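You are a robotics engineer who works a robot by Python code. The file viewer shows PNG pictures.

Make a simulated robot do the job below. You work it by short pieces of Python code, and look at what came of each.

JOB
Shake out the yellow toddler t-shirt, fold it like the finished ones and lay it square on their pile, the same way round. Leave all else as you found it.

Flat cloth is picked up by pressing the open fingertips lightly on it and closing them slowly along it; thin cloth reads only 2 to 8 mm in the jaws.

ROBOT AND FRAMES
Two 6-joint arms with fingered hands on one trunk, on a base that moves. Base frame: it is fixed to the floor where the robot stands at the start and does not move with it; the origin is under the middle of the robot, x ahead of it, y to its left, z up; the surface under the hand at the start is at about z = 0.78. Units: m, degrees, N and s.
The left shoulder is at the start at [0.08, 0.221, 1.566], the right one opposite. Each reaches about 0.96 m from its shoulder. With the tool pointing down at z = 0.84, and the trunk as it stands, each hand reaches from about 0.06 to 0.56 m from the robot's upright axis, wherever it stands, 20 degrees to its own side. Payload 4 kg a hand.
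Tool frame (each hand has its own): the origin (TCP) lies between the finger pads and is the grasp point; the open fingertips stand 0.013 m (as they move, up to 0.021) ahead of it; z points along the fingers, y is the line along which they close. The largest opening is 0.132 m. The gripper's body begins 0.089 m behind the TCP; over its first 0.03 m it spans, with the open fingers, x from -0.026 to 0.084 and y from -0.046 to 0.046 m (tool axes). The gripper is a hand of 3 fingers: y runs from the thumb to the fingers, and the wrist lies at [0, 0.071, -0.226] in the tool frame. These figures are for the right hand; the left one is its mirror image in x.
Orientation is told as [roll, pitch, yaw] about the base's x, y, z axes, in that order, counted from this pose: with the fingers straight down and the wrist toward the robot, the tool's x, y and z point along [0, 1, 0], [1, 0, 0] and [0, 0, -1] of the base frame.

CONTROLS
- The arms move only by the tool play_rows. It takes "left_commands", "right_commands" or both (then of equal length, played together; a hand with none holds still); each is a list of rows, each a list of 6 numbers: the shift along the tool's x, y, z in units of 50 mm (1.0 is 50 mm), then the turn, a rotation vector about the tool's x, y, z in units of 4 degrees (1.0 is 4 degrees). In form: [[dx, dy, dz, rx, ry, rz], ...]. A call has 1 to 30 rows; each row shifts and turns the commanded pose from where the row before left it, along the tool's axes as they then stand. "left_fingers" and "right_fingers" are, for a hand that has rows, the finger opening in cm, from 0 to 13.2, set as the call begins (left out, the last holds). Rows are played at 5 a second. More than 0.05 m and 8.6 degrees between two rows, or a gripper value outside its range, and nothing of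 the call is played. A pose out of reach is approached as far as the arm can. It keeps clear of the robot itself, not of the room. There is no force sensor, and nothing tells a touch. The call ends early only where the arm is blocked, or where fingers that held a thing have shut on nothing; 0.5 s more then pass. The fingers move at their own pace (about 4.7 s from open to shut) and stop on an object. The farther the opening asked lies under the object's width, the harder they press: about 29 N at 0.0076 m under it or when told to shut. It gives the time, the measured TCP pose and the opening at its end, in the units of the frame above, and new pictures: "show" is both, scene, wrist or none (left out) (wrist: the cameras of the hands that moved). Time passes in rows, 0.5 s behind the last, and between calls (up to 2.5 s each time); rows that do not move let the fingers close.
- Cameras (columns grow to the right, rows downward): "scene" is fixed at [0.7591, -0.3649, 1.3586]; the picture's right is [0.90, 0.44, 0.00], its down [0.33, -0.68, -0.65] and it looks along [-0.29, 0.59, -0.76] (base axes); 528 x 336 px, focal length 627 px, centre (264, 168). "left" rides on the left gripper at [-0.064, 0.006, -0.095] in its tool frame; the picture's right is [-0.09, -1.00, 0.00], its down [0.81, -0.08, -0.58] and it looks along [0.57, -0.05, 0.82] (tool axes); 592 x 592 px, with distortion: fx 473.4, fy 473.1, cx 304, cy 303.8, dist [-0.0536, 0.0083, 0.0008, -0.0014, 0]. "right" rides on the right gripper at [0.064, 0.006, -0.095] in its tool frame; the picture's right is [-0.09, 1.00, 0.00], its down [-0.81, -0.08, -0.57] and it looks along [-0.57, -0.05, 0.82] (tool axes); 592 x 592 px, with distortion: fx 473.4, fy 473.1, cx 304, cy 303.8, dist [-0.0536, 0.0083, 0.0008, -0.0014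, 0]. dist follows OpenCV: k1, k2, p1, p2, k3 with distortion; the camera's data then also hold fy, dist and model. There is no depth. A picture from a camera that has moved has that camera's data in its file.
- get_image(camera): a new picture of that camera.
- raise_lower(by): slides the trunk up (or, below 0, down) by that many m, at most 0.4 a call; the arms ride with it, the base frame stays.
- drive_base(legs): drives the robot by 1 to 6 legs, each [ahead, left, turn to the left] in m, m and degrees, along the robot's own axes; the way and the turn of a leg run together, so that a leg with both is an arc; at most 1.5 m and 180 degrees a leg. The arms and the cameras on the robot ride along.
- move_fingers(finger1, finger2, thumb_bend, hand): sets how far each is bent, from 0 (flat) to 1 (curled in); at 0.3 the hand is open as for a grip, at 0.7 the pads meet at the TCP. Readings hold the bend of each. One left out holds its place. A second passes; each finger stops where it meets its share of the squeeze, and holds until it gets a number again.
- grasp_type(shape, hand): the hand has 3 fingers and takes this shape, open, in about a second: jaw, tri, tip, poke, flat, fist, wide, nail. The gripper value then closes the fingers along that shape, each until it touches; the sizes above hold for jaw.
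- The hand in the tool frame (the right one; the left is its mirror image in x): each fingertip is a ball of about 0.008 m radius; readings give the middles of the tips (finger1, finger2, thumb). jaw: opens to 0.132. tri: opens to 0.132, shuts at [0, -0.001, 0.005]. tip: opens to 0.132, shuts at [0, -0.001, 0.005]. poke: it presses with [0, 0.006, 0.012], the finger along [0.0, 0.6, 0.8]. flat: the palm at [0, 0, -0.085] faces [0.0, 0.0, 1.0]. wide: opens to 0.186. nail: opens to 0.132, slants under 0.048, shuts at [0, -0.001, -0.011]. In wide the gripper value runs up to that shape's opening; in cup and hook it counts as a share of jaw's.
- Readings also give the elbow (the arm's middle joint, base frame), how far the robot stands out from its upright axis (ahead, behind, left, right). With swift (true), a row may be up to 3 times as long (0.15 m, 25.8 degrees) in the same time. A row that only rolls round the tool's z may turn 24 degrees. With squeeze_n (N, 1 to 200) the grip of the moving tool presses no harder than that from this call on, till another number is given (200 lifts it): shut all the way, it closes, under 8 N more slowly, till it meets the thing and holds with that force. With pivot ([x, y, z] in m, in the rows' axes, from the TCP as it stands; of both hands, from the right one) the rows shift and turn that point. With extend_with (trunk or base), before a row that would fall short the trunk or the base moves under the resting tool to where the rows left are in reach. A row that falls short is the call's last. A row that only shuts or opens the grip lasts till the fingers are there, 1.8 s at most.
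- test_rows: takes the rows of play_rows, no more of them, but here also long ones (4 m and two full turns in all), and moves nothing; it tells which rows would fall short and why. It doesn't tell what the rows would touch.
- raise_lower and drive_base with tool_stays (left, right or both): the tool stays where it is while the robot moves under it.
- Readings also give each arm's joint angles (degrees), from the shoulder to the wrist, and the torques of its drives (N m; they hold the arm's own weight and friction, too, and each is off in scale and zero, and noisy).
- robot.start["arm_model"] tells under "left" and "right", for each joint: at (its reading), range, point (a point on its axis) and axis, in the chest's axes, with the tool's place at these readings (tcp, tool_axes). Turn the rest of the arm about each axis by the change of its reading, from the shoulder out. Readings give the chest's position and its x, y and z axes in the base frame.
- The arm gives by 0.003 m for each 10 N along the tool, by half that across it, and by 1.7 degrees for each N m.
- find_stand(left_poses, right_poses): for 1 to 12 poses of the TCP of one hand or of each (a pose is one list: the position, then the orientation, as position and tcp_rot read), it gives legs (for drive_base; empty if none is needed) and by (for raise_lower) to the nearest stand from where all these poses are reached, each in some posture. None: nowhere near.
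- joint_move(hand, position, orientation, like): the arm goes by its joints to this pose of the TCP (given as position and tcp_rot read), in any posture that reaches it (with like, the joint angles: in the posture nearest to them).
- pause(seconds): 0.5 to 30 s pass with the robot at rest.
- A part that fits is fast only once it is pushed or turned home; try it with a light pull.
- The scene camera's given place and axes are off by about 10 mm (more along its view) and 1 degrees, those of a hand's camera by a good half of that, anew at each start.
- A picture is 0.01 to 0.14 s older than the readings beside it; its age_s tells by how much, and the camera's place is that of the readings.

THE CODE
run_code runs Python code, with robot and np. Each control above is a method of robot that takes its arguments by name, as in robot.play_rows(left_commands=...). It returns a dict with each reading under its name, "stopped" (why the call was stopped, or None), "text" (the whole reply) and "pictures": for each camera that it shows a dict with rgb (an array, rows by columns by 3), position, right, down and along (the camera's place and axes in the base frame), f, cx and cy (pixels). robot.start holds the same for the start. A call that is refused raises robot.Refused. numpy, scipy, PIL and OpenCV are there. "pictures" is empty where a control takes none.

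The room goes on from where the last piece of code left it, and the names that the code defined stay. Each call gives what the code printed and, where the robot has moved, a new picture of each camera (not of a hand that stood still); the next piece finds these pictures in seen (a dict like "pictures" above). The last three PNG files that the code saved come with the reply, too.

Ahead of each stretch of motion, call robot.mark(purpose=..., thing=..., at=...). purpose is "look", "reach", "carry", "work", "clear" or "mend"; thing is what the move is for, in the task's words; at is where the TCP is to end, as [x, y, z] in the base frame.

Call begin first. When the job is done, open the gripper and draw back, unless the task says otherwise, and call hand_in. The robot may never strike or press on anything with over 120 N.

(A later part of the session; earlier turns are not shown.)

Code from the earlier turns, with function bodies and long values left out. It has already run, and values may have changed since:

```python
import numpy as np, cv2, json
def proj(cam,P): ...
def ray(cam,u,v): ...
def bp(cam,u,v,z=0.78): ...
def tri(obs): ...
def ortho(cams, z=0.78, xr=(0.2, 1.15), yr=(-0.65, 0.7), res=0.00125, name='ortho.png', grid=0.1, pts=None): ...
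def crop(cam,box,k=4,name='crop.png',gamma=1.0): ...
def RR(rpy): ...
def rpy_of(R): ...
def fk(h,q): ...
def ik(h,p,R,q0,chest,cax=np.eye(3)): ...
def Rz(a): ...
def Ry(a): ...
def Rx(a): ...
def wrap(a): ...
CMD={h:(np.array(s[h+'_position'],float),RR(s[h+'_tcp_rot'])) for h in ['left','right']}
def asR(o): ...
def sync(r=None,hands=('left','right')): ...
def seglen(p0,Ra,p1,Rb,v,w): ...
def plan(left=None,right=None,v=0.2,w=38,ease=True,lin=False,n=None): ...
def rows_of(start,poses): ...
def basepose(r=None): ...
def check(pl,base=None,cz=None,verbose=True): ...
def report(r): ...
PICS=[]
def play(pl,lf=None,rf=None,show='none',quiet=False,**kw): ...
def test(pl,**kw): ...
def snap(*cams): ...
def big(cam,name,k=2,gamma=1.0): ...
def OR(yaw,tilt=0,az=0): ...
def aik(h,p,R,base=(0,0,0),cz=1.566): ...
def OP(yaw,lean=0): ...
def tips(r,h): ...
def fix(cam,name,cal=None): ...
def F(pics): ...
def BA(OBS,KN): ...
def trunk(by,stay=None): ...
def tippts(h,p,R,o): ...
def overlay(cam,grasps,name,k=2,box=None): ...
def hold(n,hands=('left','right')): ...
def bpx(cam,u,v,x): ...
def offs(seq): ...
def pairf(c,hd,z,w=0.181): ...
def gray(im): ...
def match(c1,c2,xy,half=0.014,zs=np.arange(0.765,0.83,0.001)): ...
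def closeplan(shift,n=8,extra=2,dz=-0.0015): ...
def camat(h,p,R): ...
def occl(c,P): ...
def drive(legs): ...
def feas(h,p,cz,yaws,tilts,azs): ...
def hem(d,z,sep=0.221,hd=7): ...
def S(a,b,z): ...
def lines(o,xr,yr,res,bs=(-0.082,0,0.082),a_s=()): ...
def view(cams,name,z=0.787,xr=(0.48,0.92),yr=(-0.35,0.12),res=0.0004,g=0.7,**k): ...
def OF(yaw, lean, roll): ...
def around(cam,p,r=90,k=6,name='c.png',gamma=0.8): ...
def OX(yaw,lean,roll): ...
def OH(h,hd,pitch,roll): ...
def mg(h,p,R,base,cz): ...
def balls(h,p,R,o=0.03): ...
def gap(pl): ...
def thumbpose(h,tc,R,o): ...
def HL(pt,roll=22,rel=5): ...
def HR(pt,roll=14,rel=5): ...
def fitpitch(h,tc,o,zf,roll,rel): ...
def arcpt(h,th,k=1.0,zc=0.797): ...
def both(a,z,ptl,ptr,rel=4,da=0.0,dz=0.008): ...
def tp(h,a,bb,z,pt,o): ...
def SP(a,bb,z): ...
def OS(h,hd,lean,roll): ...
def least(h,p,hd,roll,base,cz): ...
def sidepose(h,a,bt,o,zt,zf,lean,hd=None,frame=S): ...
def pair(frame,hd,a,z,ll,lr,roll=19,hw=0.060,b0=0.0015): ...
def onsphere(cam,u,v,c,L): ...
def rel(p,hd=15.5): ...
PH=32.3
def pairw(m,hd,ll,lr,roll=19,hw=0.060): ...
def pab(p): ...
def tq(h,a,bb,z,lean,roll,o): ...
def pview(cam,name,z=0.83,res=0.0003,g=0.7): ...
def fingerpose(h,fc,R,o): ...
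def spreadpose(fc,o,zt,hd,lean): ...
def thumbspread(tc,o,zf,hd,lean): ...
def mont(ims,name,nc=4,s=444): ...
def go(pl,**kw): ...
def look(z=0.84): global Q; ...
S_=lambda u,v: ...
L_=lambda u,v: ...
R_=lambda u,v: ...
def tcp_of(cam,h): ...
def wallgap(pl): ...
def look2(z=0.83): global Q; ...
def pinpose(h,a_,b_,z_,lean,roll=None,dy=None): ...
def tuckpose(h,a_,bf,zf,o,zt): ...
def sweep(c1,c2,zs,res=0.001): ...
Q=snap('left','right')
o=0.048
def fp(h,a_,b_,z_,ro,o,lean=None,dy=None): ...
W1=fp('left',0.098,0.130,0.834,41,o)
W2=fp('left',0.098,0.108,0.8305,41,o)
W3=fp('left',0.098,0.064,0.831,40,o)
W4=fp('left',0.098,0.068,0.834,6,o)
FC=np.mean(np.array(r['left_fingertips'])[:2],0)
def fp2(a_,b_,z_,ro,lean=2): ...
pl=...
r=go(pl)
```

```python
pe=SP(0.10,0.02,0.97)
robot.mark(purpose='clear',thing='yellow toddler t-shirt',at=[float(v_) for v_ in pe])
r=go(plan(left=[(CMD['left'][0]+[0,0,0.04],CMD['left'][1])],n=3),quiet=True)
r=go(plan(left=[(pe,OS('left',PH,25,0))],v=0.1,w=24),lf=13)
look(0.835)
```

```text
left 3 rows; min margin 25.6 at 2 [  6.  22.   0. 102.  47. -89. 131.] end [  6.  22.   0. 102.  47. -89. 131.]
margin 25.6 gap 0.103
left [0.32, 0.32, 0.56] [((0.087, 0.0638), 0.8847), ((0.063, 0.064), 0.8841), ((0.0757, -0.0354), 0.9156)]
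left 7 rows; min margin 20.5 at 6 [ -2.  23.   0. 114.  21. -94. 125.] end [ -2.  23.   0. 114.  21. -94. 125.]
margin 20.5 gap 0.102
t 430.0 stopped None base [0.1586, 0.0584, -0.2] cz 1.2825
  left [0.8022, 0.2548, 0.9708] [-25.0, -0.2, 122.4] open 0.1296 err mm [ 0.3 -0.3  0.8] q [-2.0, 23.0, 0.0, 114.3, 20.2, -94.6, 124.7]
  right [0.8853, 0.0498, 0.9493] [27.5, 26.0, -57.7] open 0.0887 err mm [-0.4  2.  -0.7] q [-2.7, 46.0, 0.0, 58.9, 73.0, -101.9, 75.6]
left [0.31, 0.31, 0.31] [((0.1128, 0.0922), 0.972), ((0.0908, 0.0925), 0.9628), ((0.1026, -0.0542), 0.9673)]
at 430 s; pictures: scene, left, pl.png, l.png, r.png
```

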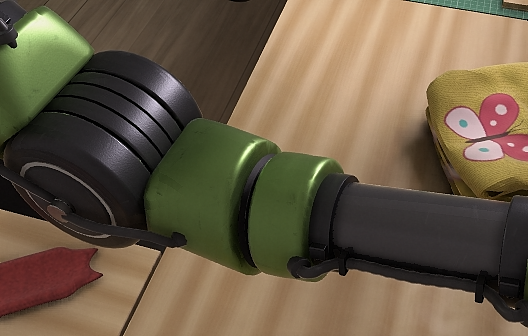

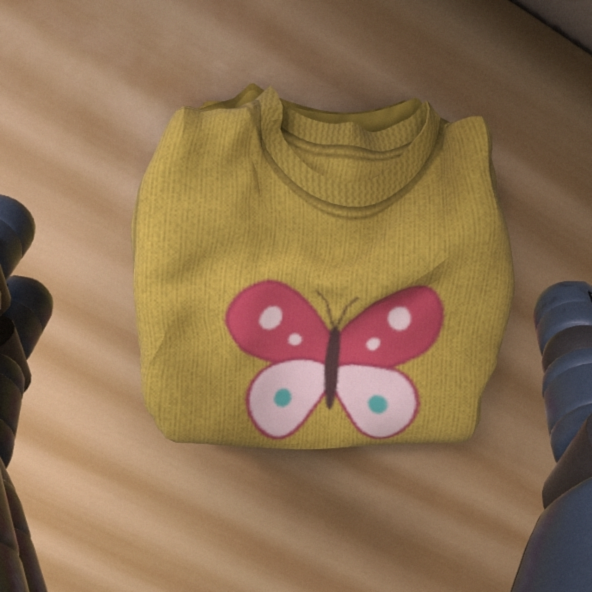

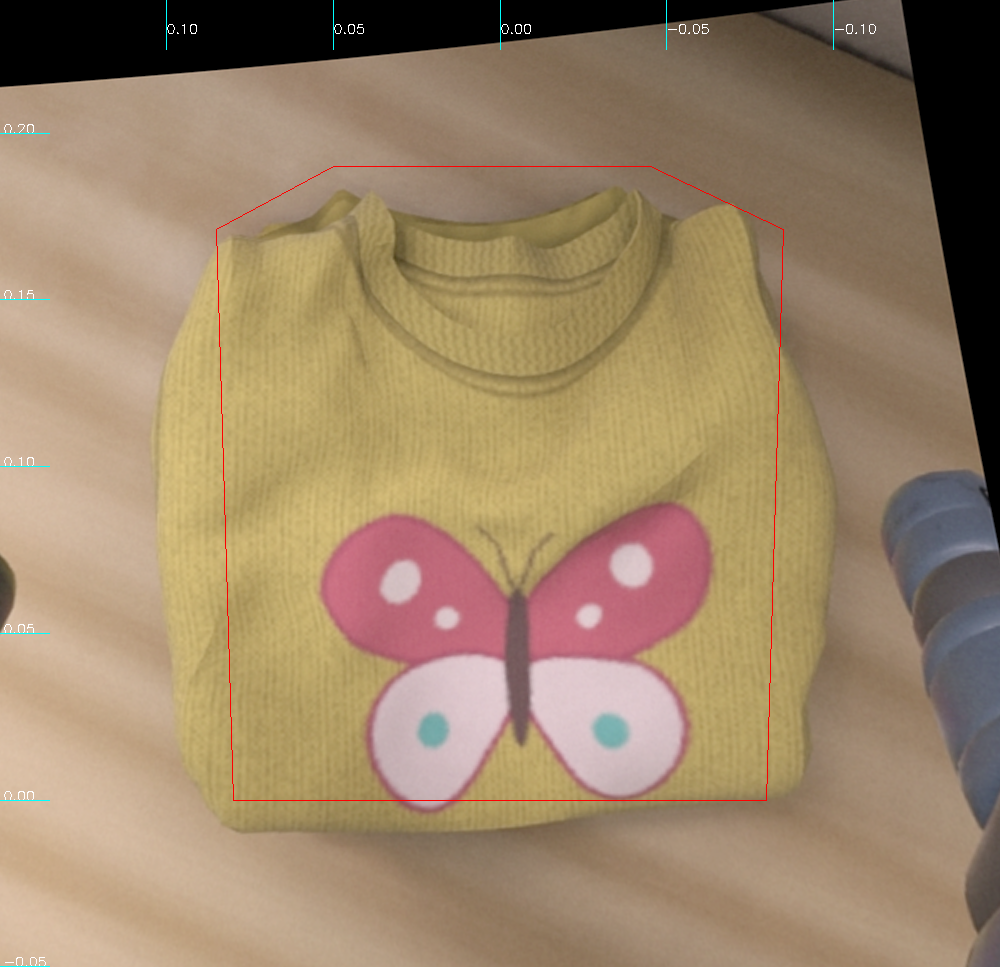

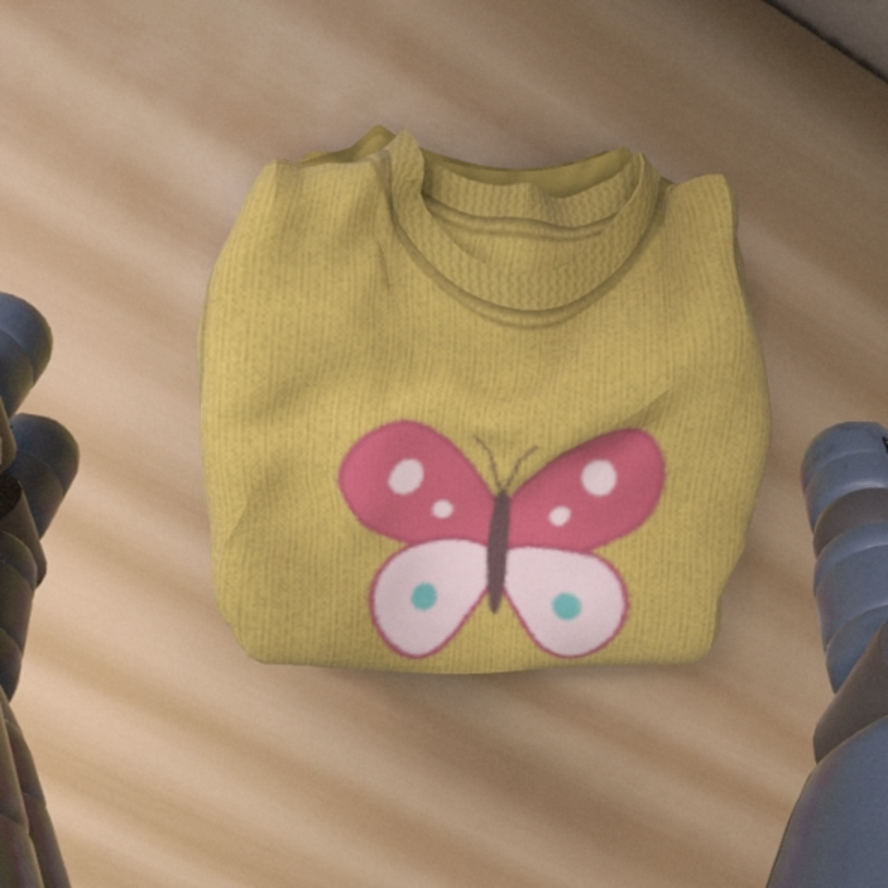

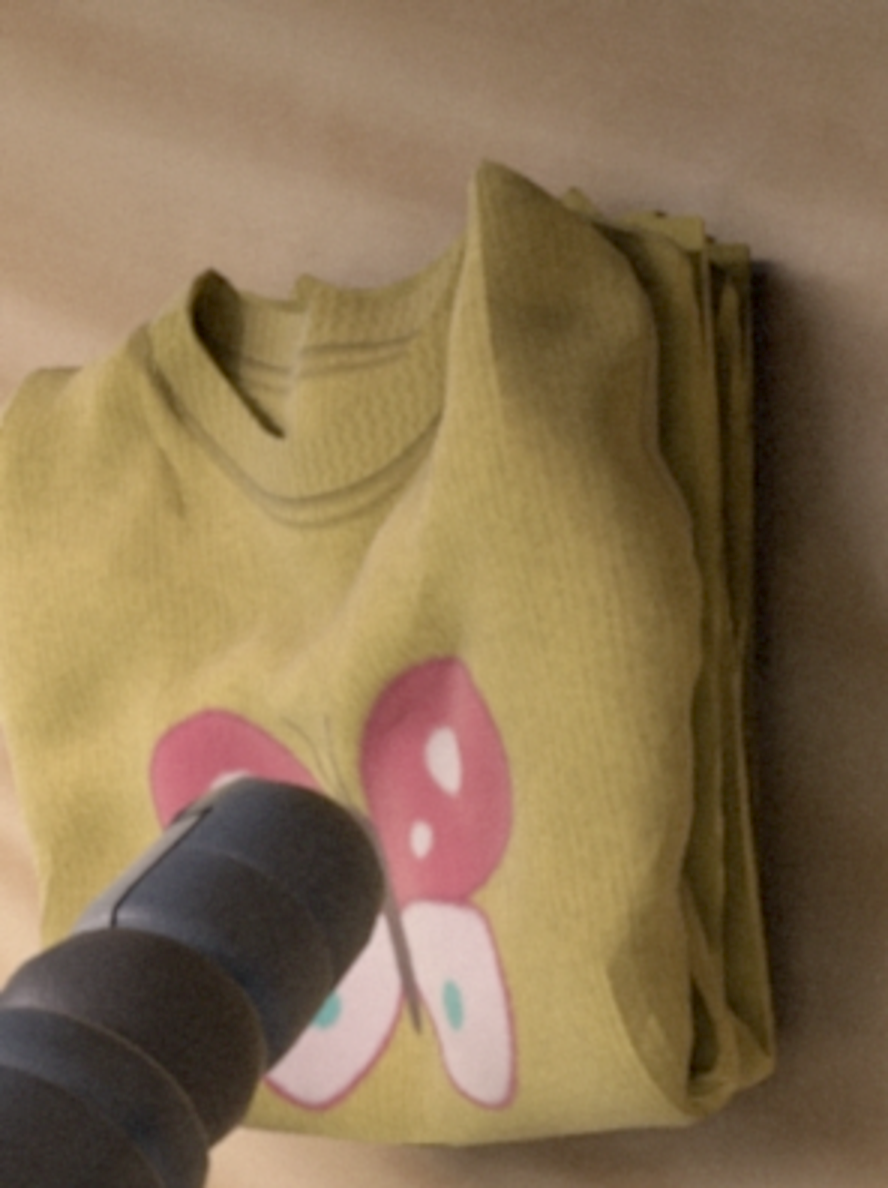

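```python
FC=np.mean(np.array(r['left_fingertips'])[:2],0)
pl=plan(left=[fp2(0.092,0.121,0.885,18,8),fp2(0.090,0.118,0.837,18),fp2(0.090,0.066,0.834,18)],v=[0.12,0.08,0.05],w=26)
print([(tuple(map(float,pab(p_+Rm@FC))),round(float((p_+Rm@FC)[2]),3)) for p_,Rm in pl['left']])
print([(tuple(map(float,pab(t))),round(float(t[2]),4)) for t in tippts('left',*pl['left'][-1],0.13)])
robot.mark(purpose='work',thing='yellow toddler t-shirt',at=[float(v_) for v_ in pl['left'][-1][0]])
pl2={'left':pl['left']+[pl['left'][-1]]+[fp2(0.090,b_,z_,18) for b_,z_ in ((0.074,0.833),(0.090,0.833),(0.106,0.834),(0.116,0.842),(0.119,0.862),(0.117,0.885))]}
r=go(pl2)
look(0.84)
```

```text
[((0.1008, 0.0983), 0.959), ((0.0984, 0.1081), 0.943), ((0.096, 0.1155), 0.926), ((0.0938, 0.1201), 0.908), ((0.0923, 0.1213), 0.89), ((0.0918, 0.1208), 0.872), ((0.0912, 0.1199), 0.852), ((0.0903, 0.1184), 0.838), ((0.0895, 0.1158), 0.836), ((0.0892, 0.1094), 0.835), ((0.0892, 0.0999), 0.835), ((0.0895, 0.0878), 0.834), ((0.0898, 0.0737), 0.834), ((0.09, 0.066), 0.834)]
[((0.0779, 0.0658), 0.8327), ((0.1019, 0.0661), 0.8335), ((0.0899, -0.0727), 0.8787)]
left 21 rows; min margin 20.7 at 0 [  0.  23.   0. 114.  24. -94. 125.] end [ 13.  21.   0. 104.  52. -93. 127.]
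margin 20.7 gap 0.117
t 434.7 stopped None base [0.1586, 0.0584, -0.2] cz 1.2825
  left [0.7782, 0.2746, 0.9115] [-2.3, 17.6, 122.3] open 0.1296 err mm [0.5 0.4 0.1] q [13.1, 20.1, 0.0, 104.6, 52.0, -92.8, 127.2]
  right [0.8853, 0.0501, 0.9493] [27.5, 26.0, -57.8] open 0.0887 err mm [-0.4  2.3 -0.7] q [-2.7, 46.0, 0.0, 58.9, 73.0, -101.8, 75.5]
left [0.31, 0.31, 0.31] [((0.1026, 0.1171), 0.8856), ((0.0787, 0.1174), 0.8856), ((0.0913, -0.0224), 0.93)]
at 435 s; pictures: scene, left, pl.png, l.png, r.png
```

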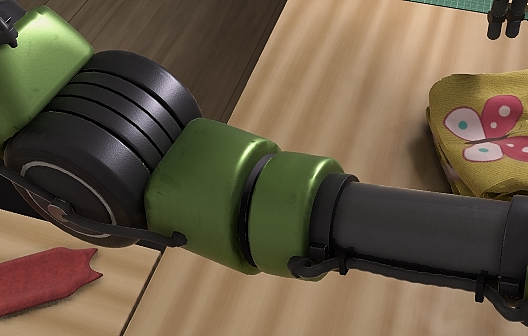

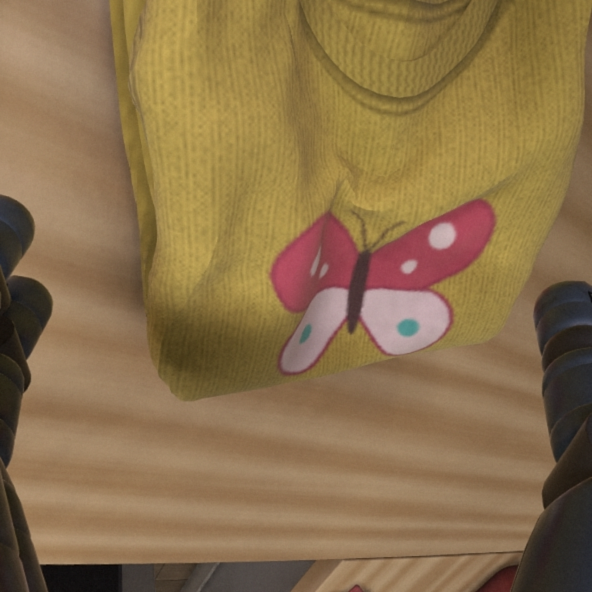

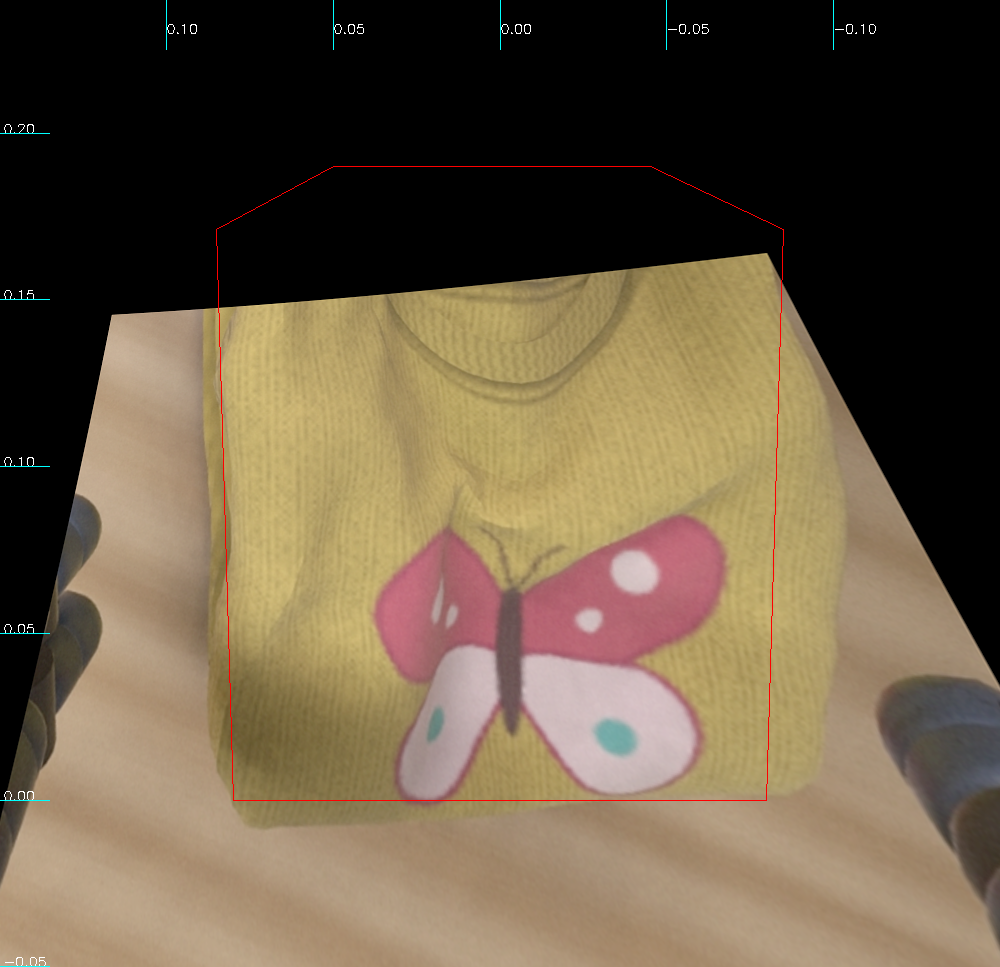

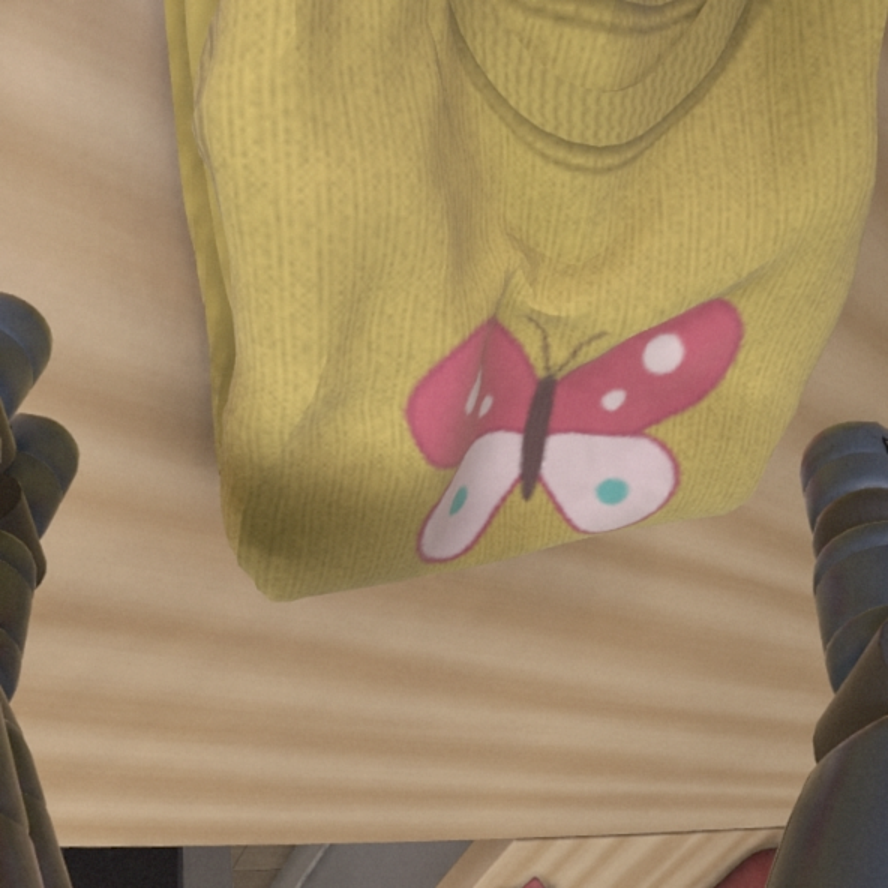

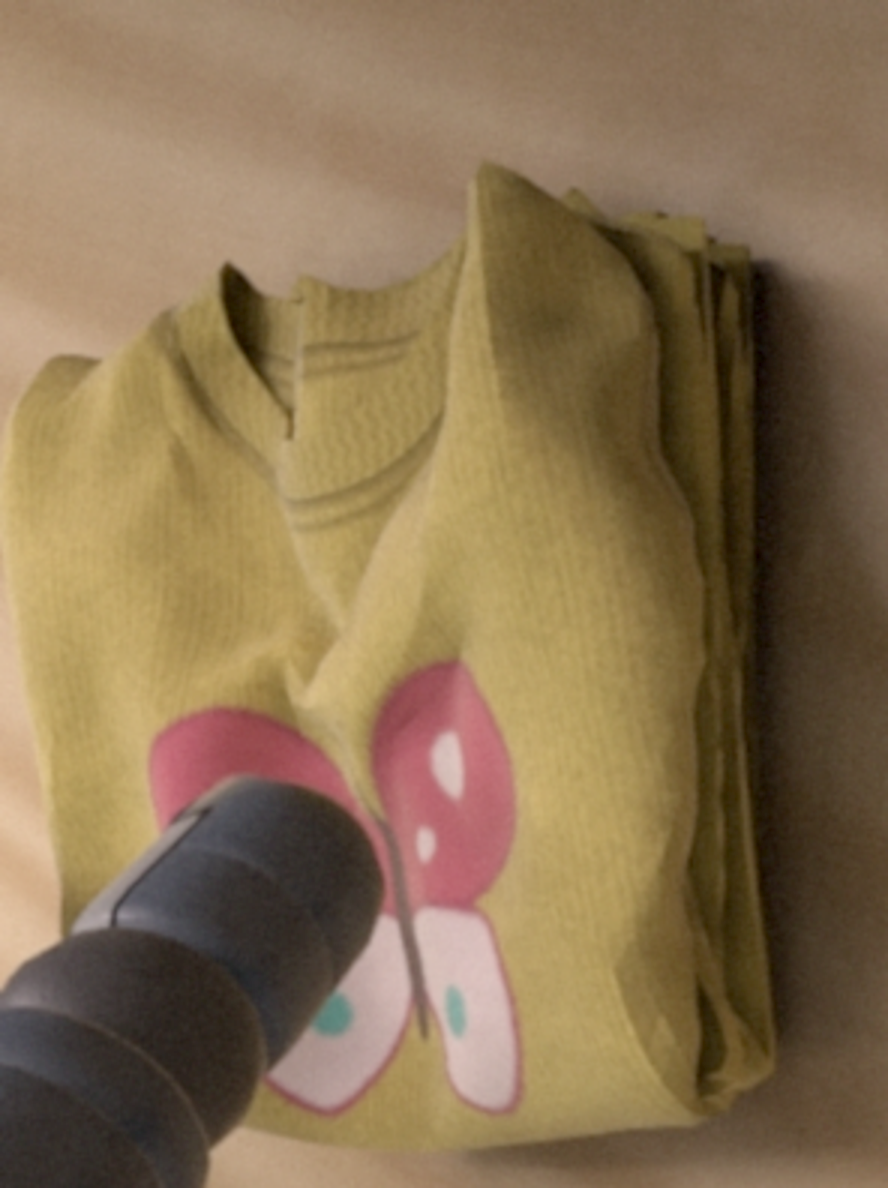

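```python
QA=Q
pe=SP(0.07,0.04,0.98)
robot.mark(purpose='clear',thing='yellow toddler t-shirt',at=[float(v_) for v_ in pe])
r=go(plan(left=[(pe,OS('left',PH,30,4))],v=0.1,w=28))
look(0.84)
# heights from the two left-camera views
zs=np.arange(0.82,0.885,0.001)
A_,B_,sc=sweep(QA['left'],Q['left'],zs,res=0.0004)
sc2=np.array([cv2.GaussianBlur(s_,(0,0),8) for s_ in sc]); Z=zs[sc2.argmax(0)]; C_=sc2.max(0)
np.set_printoptions(linewidth=220)
bs=np.arange(0.08,-0.09,-0.01)
print('     ',' '.join('%5.0f'%(b_*1000) for b_ in bs))
for a_ in np.arange(0.14,0.0,-0.015):
    i=int((0.21-a_)/0.0004)
    print('%.3f'%a_,' '.join(('%5.0f'%(Z[i,int((0.12-b_)/0.0004)]*1000) if C_[i,int((0.12-b_)/0.0004)]>0.35 else '    .') for b_ in bs))
```

```text
left 7 rows; min margin 22.3 at 0 [ 12.  20.   0. 106.  50. -93. 127.] end [ -2.  16.   0. 125.  21. -92. 124.]
margin 22.3 gap 0.127
t 436.8 stopped None base [0.1586, 0.0584, -0.2] cz 1.2825
  left [0.766, 0.2554, 0.9805] [-29.9, 3.8, 122.3] open 0.1296 err mm [ 0.1 -0.6  0.5] q [-1.9, 15.6, 0.0, 125.1, 20.6, -91.8, 124.1]
  right [0.8854, 0.0499, 0.9493] [27.5, 26.0, -57.7] open 0.0887 err mm [-0.3  2.1 -0.7] q [-2.7, 46.1, 0.0, 58.8, 73.0, -101.8, 75.5]
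left [0.31, 0.31, 0.31] [((0.0826, 0.112), 0.9777), ((0.0613, 0.1115), 0.9667), ((0.0725, -0.0344), 0.9823)]
         80    70    60    50    40    30    20    10     0   -10   -20   -30   -40   -50   -60   -70   -80
0.140     .     .     .     .     .   838   843     .   840     .     .   835   834     .   864   865     .
0.125   856   861     .     .     .   841   841   844   845   844   831   837     .     .   866   867   866
0.110   841   863   862   859   856   851     .     .     .     .     .     .     .     .     .     .     .
0.095   860   863   863   858   857   855   844   841   885     .     .   854   854   857     .     .     .
0.080   849   862   863   856   858   858   853   843   844   848   850   852   851   851   850     .     .
0.065   847   860   854   853   855   853   845   841   837   832   844   844   846   847   849   853     .
0.050     .   856   853   852   854   854     .   835   833   834   842   844   844   846   824   853   853
0.035     .   856   854   853   852   878     .   834   832   834   841   845   847   849   843   853   854
0.020     .   856   854   852   850   849   837   833   831   832   843   846   846   848   849     .   853
0.005     .   872   877   882   843   842   838   835   833   834   840   841   842   871     .   844   847
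at 437 s; pictures: scene, left, pl.png, l.png, r.png
```

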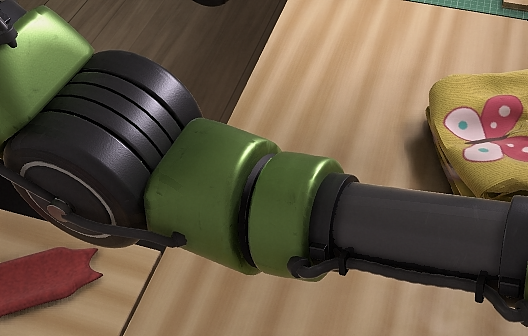

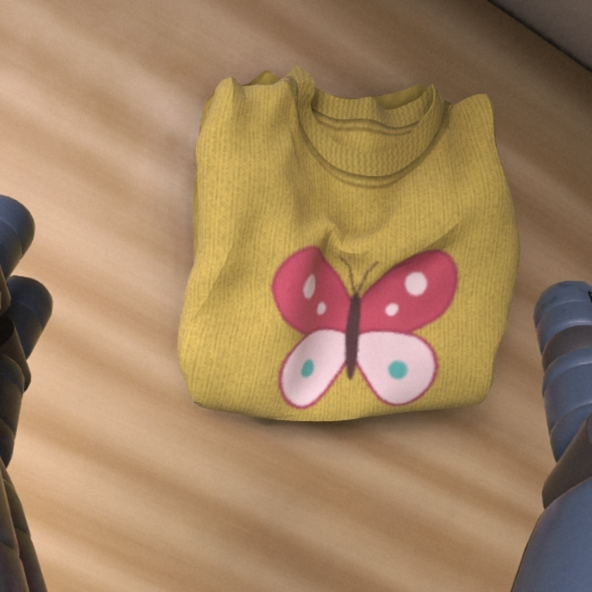

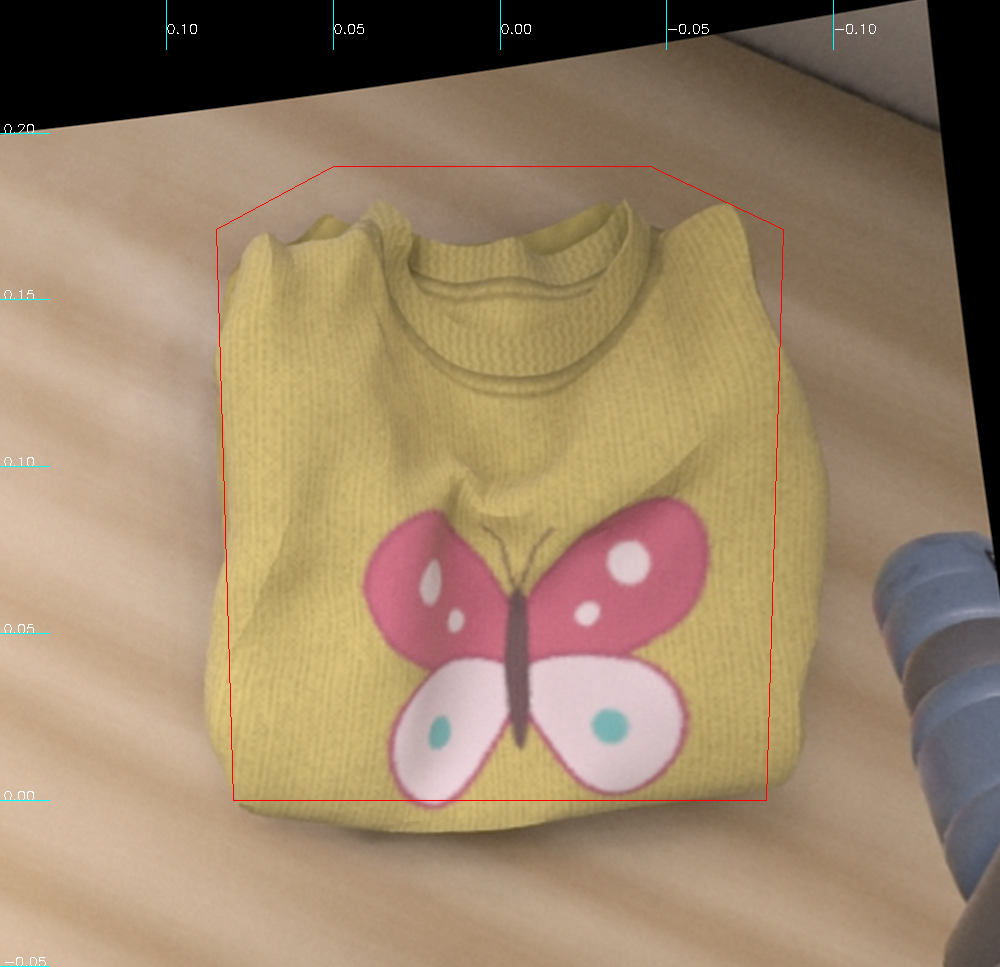

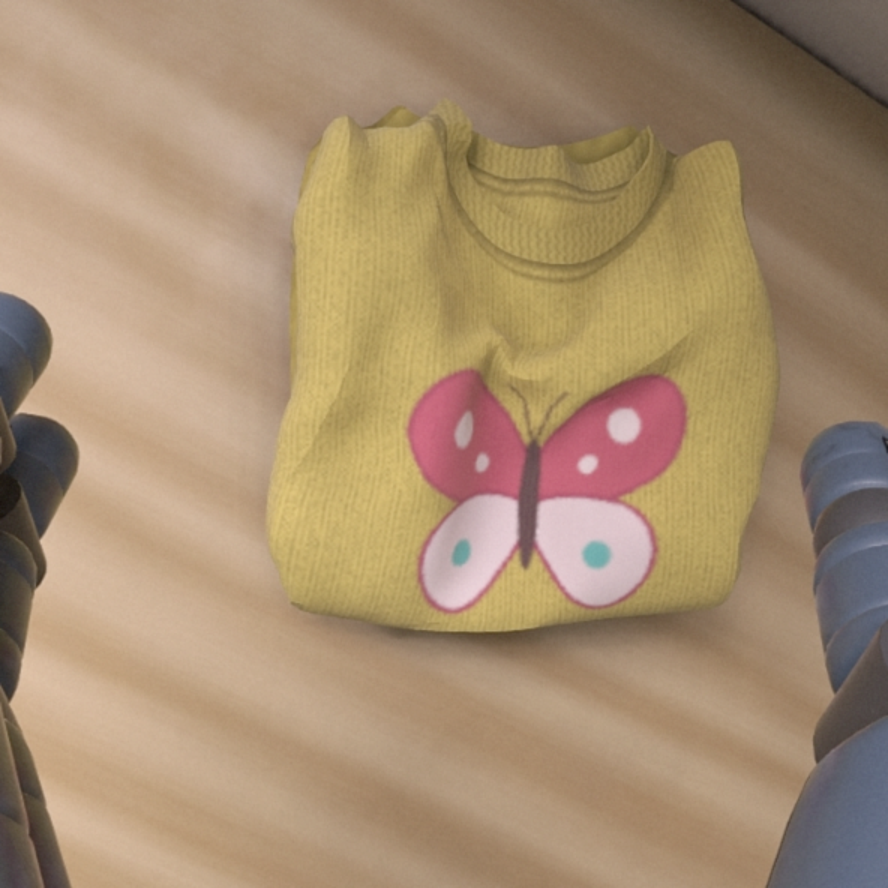

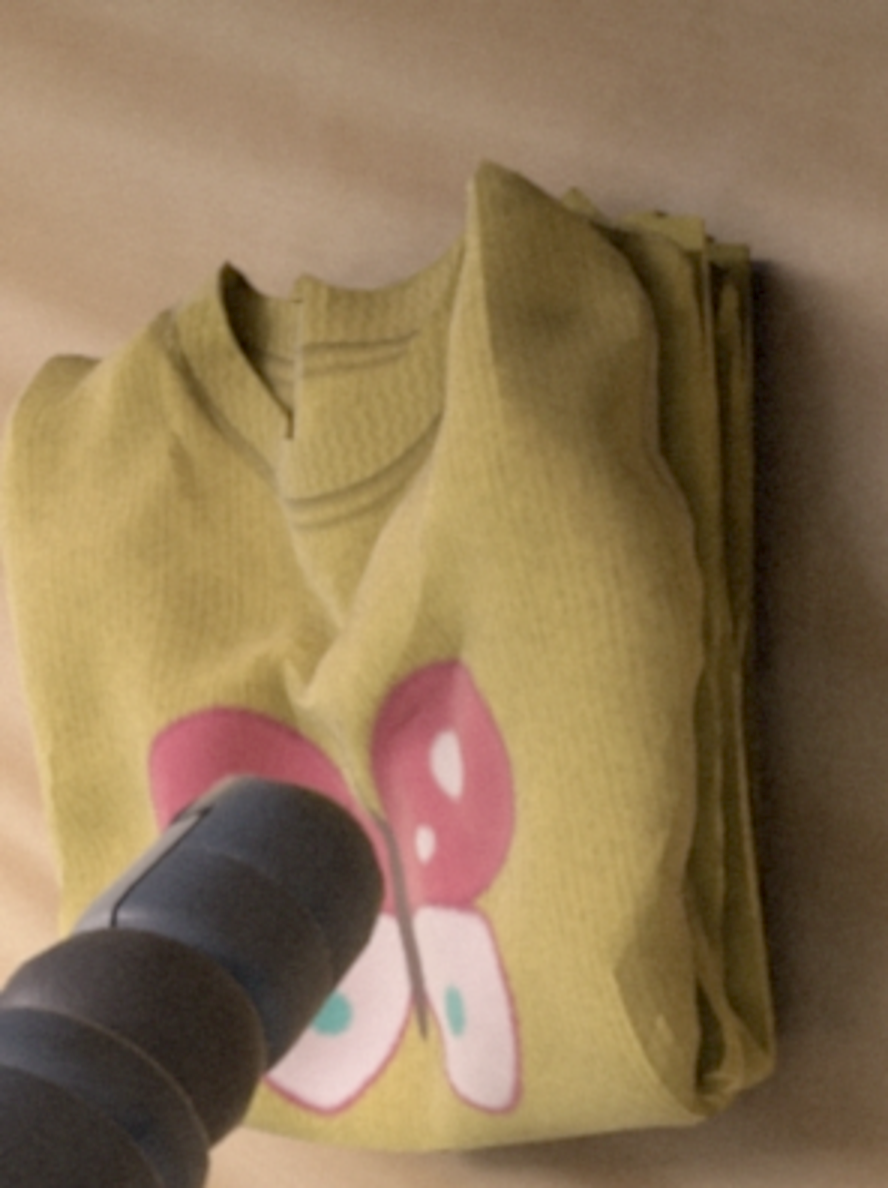

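```python
lefts=[(i,pp['left']) for i,pp in enumerate(PICS) if 'left' in pp][-12:]
for i,c in lefts: print(i,pab(c['position']),round(c['position'][2],3))
D_=[c for i,c in lefts if c['position'][2]>1.05][-2]
C_side=[c for i,c in lefts if pab(c['position'])[1]>0.2]
tot=0
for c1,c2 in ((QA['left'],Q['left']),(QA['left'],D_),(D_,Q['left'])):
    A_,B_,sc=sweep(c1,c2,zs,res=0.0004); tot=tot+np.nan_to_num(sc)
sc2=np.array([cv2.GaussianBlur(s_,(0,0),8) for s_ in tot]); Z=zs[sc2.argmax(0)]; C_=sc2.max(0)
bs=np.arange(-0.02,-0.1,-0.01)
print('     ',' '.join('%5.0f'%(b_*1000) for b_ in bs))
for a_ in np.arange(0.17,0.05,-0.01):
    i=int((0.21-a_)/0.0004)
    print('%.3f'%a_,' '.join(('%5.0f'%(Z[i,int((0.12-b_)/0.0004)]*1000) if C_[i,int((0.12-b_)/0.0004)]>0.7 else '    .') for b_ in bs))
for v in (200,300,400,500,600):
    u={200:472,300:455,400:445,500:415,600:352}[v]
    print(v,[(z,tuple(map(float,pab(bp(Q['right'],u/3,v/3,z))))) for z in (0.845,0.855,0.865)])
```

```text
117 [0.1206 0.1113] 0.935
118 [0.1216 0.1138] 0.926
119 [0.1209 0.1111] 0.937
120 [0.1274 0.0354] 1.072
121 [0.1274 0.0354] 1.072
122 [0.0817 0.277 ] 0.975
123 [0.158  0.1087] 0.926
124 [0.1582 0.0527] 0.938
125 [0.1354 0.0308] 0.961
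126 [0.1178 0.0252] 1.083
127 [0.1504 0.0845] 1.002
128 [0.0779 0.0533] 1.093
        -20   -30   -40   -50   -60   -70   -80   -90
0.170   827   824   823   825   846   851     .     .
0.160   827   829   829   829   853   854     .     .
0.150     .   833   832   831   859   860     .     .
0.140   837   835   834   834   854   862     .     .
0.130   839   836   837   843   857   863   863     .
0.120   840   840   848   850   859   860   866     .
0.110     .   848   851   855   854   856   853   851
0.100   848   852   854   858   856   857   854   850
0.090   851   854   854   852   850   856   853   851
0.080   851   852   846   850   850   854   854   850
0.070   847   844   846   848   849   853   853   849
0.060   843   843   846   848   849   853   853   849
200 [(0.845, (0.1764, -0.0604)), (0.855, (0.1714, -0.0698)), (0.865, (0.1663, -0.0793))]
300 [(0.845, (0.1599, -0.0535)), (0.855, (0.1557, -0.0633)), (0.865, (0.1514, -0.0731))]
400 [(0.845, (0.1425, -0.0481)), (0.855, (0.1391, -0.0582)), (0.865, (0.1357, -0.0682))]
500 [(0.845, (0.1254, -0.0371)), (0.855, (0.1228, -0.0477)), (0.865, (0.1203, -0.0583))]
600 [(0.845, (0.1086, -0.0158)), (0.855, (0.1068, -0.0275)), (0.865, (0.1051, -0.0391))]
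at 437 s; pictures: none, as the robot has not moved
```

```python
o=0.108
Rs=OS('left',PH+17,0,0)
ps,_=thumbpose('left',SP(0.139,-0.057,0.8425),Rs,o)
print([(tuple(map(float,pab(t))),round(float(t[2]),4)) for t in tippts('left',ps,Rs,o)])
pl=plan(left=[(ps+[0,0,0.04],Rs),(ps,Rs)],v=[0.11,0.05],w=28)
robot.mark(purpose='work',thing='yellow toddler t-shirt',at=[float(v_) for v_ in ps])
r=go(pl,lf=10.8)
r=robot.move_fingers(thumb_bend=0.30,hand='left')
report(r); print(r['left_bend'],[ (pab(t),round(t[2],4)) for t in tips(r,'left')])
look(0.84)
```

```text
[((0.091, 0.059), 0.8415), ((0.1139, 0.066), 0.8415), ((0.1387, -0.056), 0.842)]
left 12 rows; min margin 23.5 at 0 [ -1.  17.   0. 122.  21. -91. 126.] end [  2.  28.   0.  87.  26. -83. 142.]
margin 23.5 gap 0.115
t 439.7 stopped None base [0.1586, 0.0584, -0.2] cz 1.2825
  left [0.8287, 0.2521, 0.847] [-0.1, -0.5, 139.5] open 0.1076 err mm [0.4 0.1 0.5] q [1.9, 27.5, 0.0, 87.1, 25.5, -83.7, 141.8]
  right [0.8852, 0.0499, 0.9494] [27.5, 26.0, -57.7] open 0.0887 err mm [-0.5  2.1 -0.6] q [-2.7, 46.0, 0.0, 58.9, 73.0, -101.9, 75.6]
left [0.37, 0.37, 0.38] [((0.1148, 0.0654), 0.8422), ((0.0912, 0.059), 0.8435), ((0.1387, -0.0566), 0.8428)]
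t 440.5 stopped None base [0.1586, 0.0584, -0.2] cz 1.2825
  left [0.8288, 0.252, 0.847] [-0.1, -0.5, 139.5] open 0.1221 err mm [0.5 0.  0.5] q [1.9, 27.5, 0.0, 87.1, 25.5, -83.7, 141.8]
  right [0.8852, 0.0499, 0.9494] [27.5, 26.0, -57.7] open 0.0887 err mm [-0.5  2.1 -0.6] q [-2.7, 46.0, 0.0, 58.9, 73.0, -101.9, 75.6]
[0.37, 0.37, 0.28] [(array([0.1149, 0.0653]), np.float64(0.8422)), (array([0.0912, 0.0589]), np.float64(0.8435)), (array([ 0.1436, -0.0696]), np.float64(0.842))]
at 441 s; pictures: scene, left, pl.png, l.png, r.png
```

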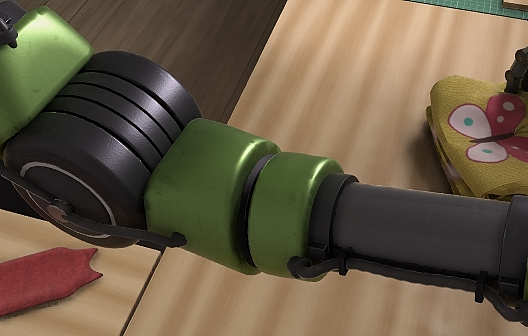

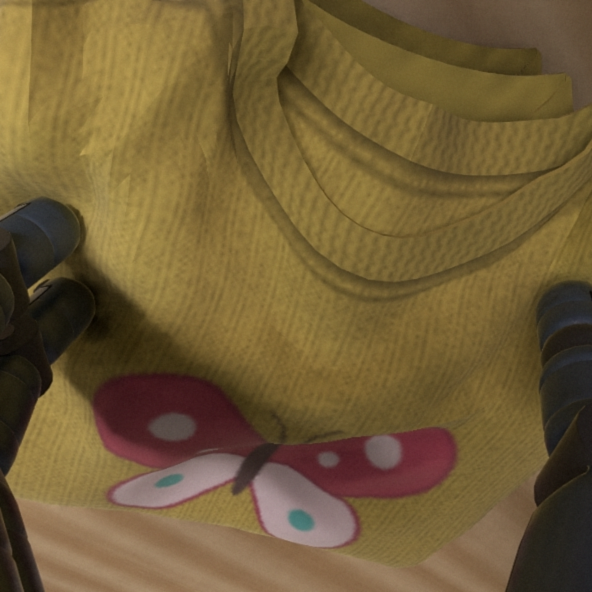

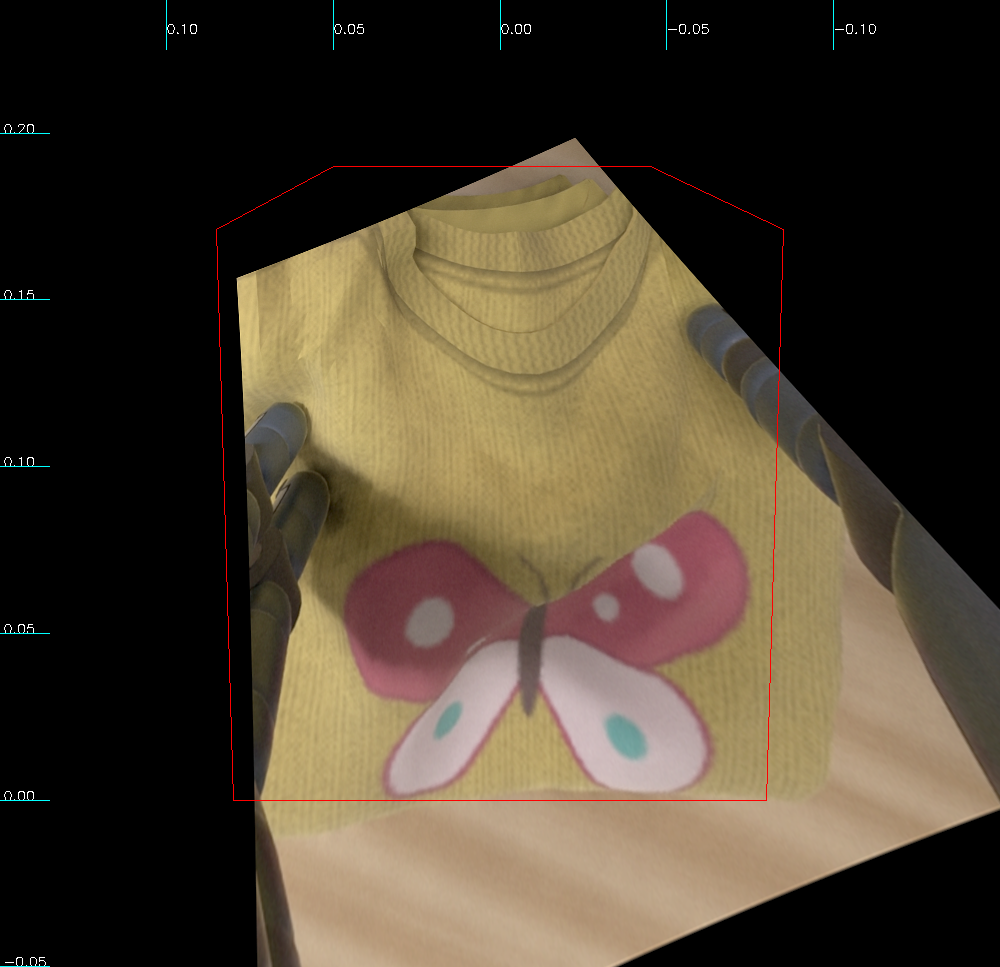

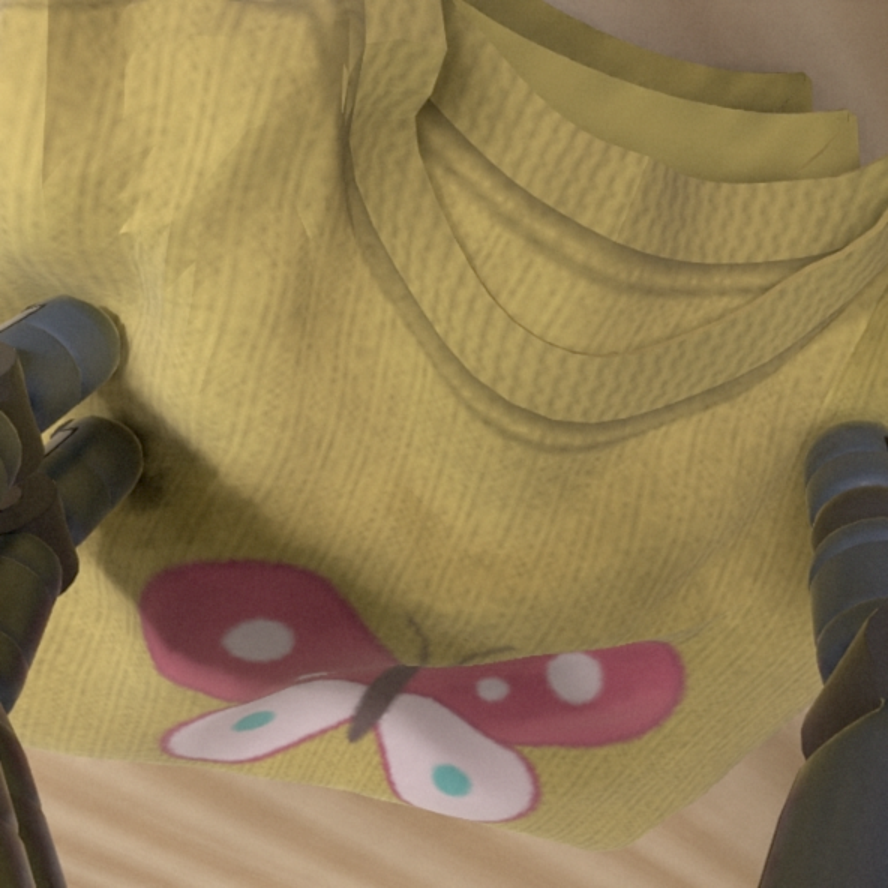

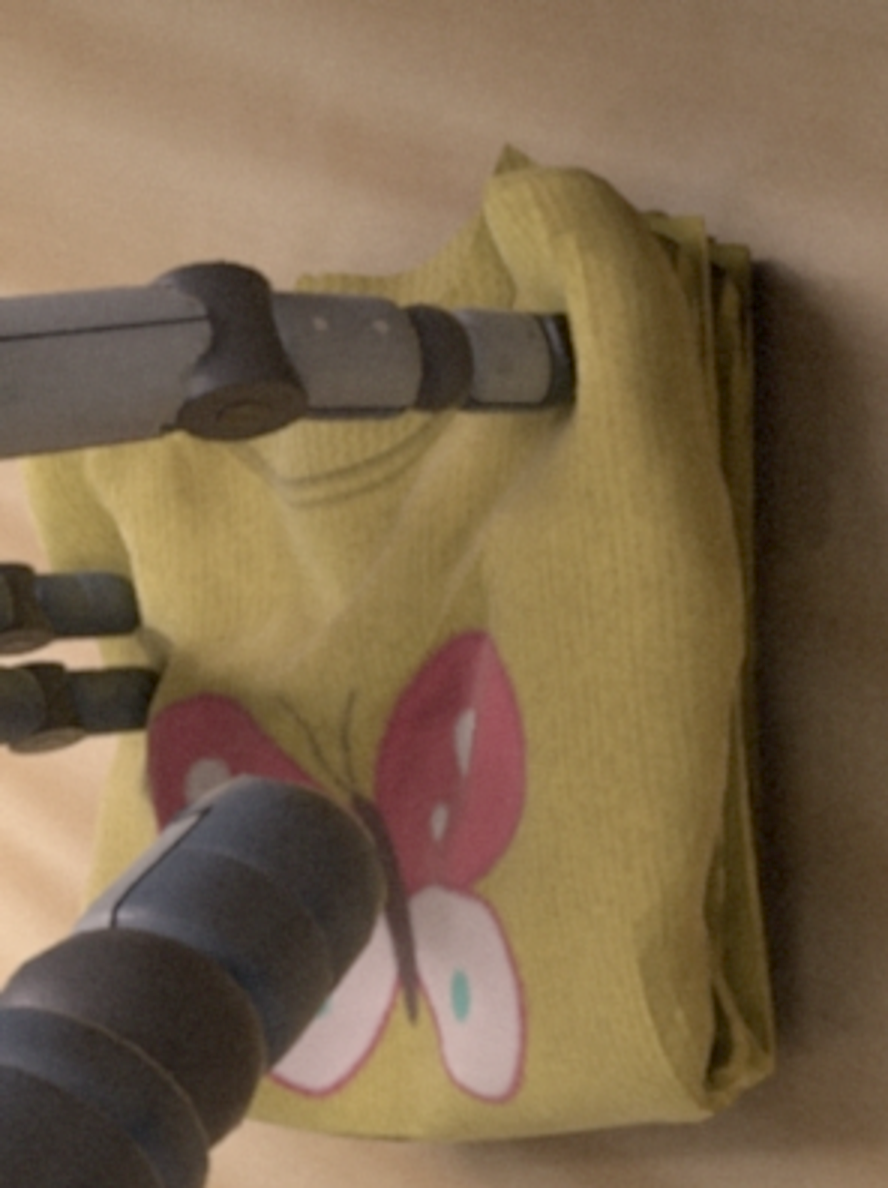

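```python
pe=SP(0.07,0.04,0.98)
robot.mark(purpose='clear',thing='yellow toddler t-shirt',at=[float(v_) for v_ in pe])
r=go(plan(left=[(CMD['left'][0]+[0,0,0.04],CMD['left'][1]),(SP(0.125,0.02,0.925),OS('left',PH+8,10,0))],v=[0.06,0.1],w=28),quiet=True)
QA=snap('left')
r=go(plan(left=[(pe,OS('left',PH,30,4))],v=0.1,w=28),lf=13)
look(0.84)
def hmap(c1,c2):
    A_,B_,sc=sweep(c1,c2,zs,res=0.0004)
    sc2=np.array([cv2.GaussianBlur(s_,(0,0),8) for s_ in sc]); Z=zs[sc2.argmax(0)]; C_=sc2.max(0)
    bs=np.arange(0.08,-0.095,-0.01)
    print('     ',' '.join('%4.0f'%(b_*1000) for b_ in bs))
    for a_ in np.arange(0.17,0.0,-0.015):
        i=int((0.21-a_)/0.0004)
        print('%.3f'%a_,' '.join(('%4.0f'%(Z[i,int((0.12-b_)/0.0004)]*1000) if C_[i,int((0.12-b_)/0.0004)]>0.4 else '   .') for b_ in bs))
hmap(QA['left'],Q['left'])
```

```text
left 7 rows; min margin 21.6 at 6 [  2.  29.   0.  99.  25. -93. 134.] end [  2.  29.   0.  99.  25. -93. 134.]
margin 21.6 gap 0.124
left [0.37, 0.37, 0.27] [((0.1301, 0.0825), 0.9225), ((0.1058, 0.08), 0.9196), ((0.1372, -0.0552), 0.9207)]
left 6 rows; min margin 21.4 at 1 [  1.  25.   0. 107.  24. -94. 131.] end [ -2.  16.   0. 125.  21. -92. 124.]
margin 21.4 gap 0.122
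t 444.3 stopped None base [0.1586, 0.0584, -0.2] cz 1.2825
  left [0.7665, 0.2557, 0.9805] [-30.1, 3.6, 122.5] open 0.1305 err mm [ 0.6 -0.3  0.5] q [-2.1, 15.7, 0.0, 125.0, 20.1, -91.7, 124.1]
  right [0.8852, 0.0498, 0.9494] [27.5, 26.0, -57.7] open 0.0887 err mm [-0.5  2.  -0.6] q [-2.7, 46.1, 0.0, 58.7, 73.0, -101.8, 75.5]
left [0.31, 0.31, 0.3] [((0.0835, 0.1124), 0.9778), ((0.0619, 0.112), 0.9656), ((0.0731, -0.0343), 0.9811)]
        80   70   60   50   40   30   20   10    0  -10  -20  -30  -40  -50  -60  -70  -80  -90
0.170    .    .  840  840  840  838  826  826    .    .  827  826  833  832  846  847    .    .
0.155  845  849  844  845  840  836  828    .  839  839  835  832  833  832  845  850  848    .
0.140  851  851  849  851  844  837  835  837  842  843  839  837  836  837  842  848  850  840
0.125  848  847    .  849  846    .  837  839  843  843  841  839  845  847  848  855  855  843
0.110  841  841  846  848  851  842  838  837  838  843  842  850  852  853  855  855    .    .
0.095  840    .  843  843  843  852    .  845  845  845  852  852  852  851  853  855  854    .
0.080    .    .    .  853  858  856  850  843  846  848  849  849  846  849  853  853  853    .
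0.065  846  848  849  850  853  853  850  841  841  841  843  842  846  849  851  853  853  851
0.050    .    .    .  850  854  852    .  838  834  835  838  843  846  847  851  852  853  849
0.035  852  849  840  844  851  850    .  837  833  834  837  844  845  848  851  852  853  848
0.020  850  853  851  843  846  847  839  835  833  833  834  844  846  848  849  851  852  847
0.005    .  866  869  873  876  842  838  836  834  834  839  840  841  845  858    .    .    .
at 444 s; pictures: scene, left, pl.png, l.png, r.png
```

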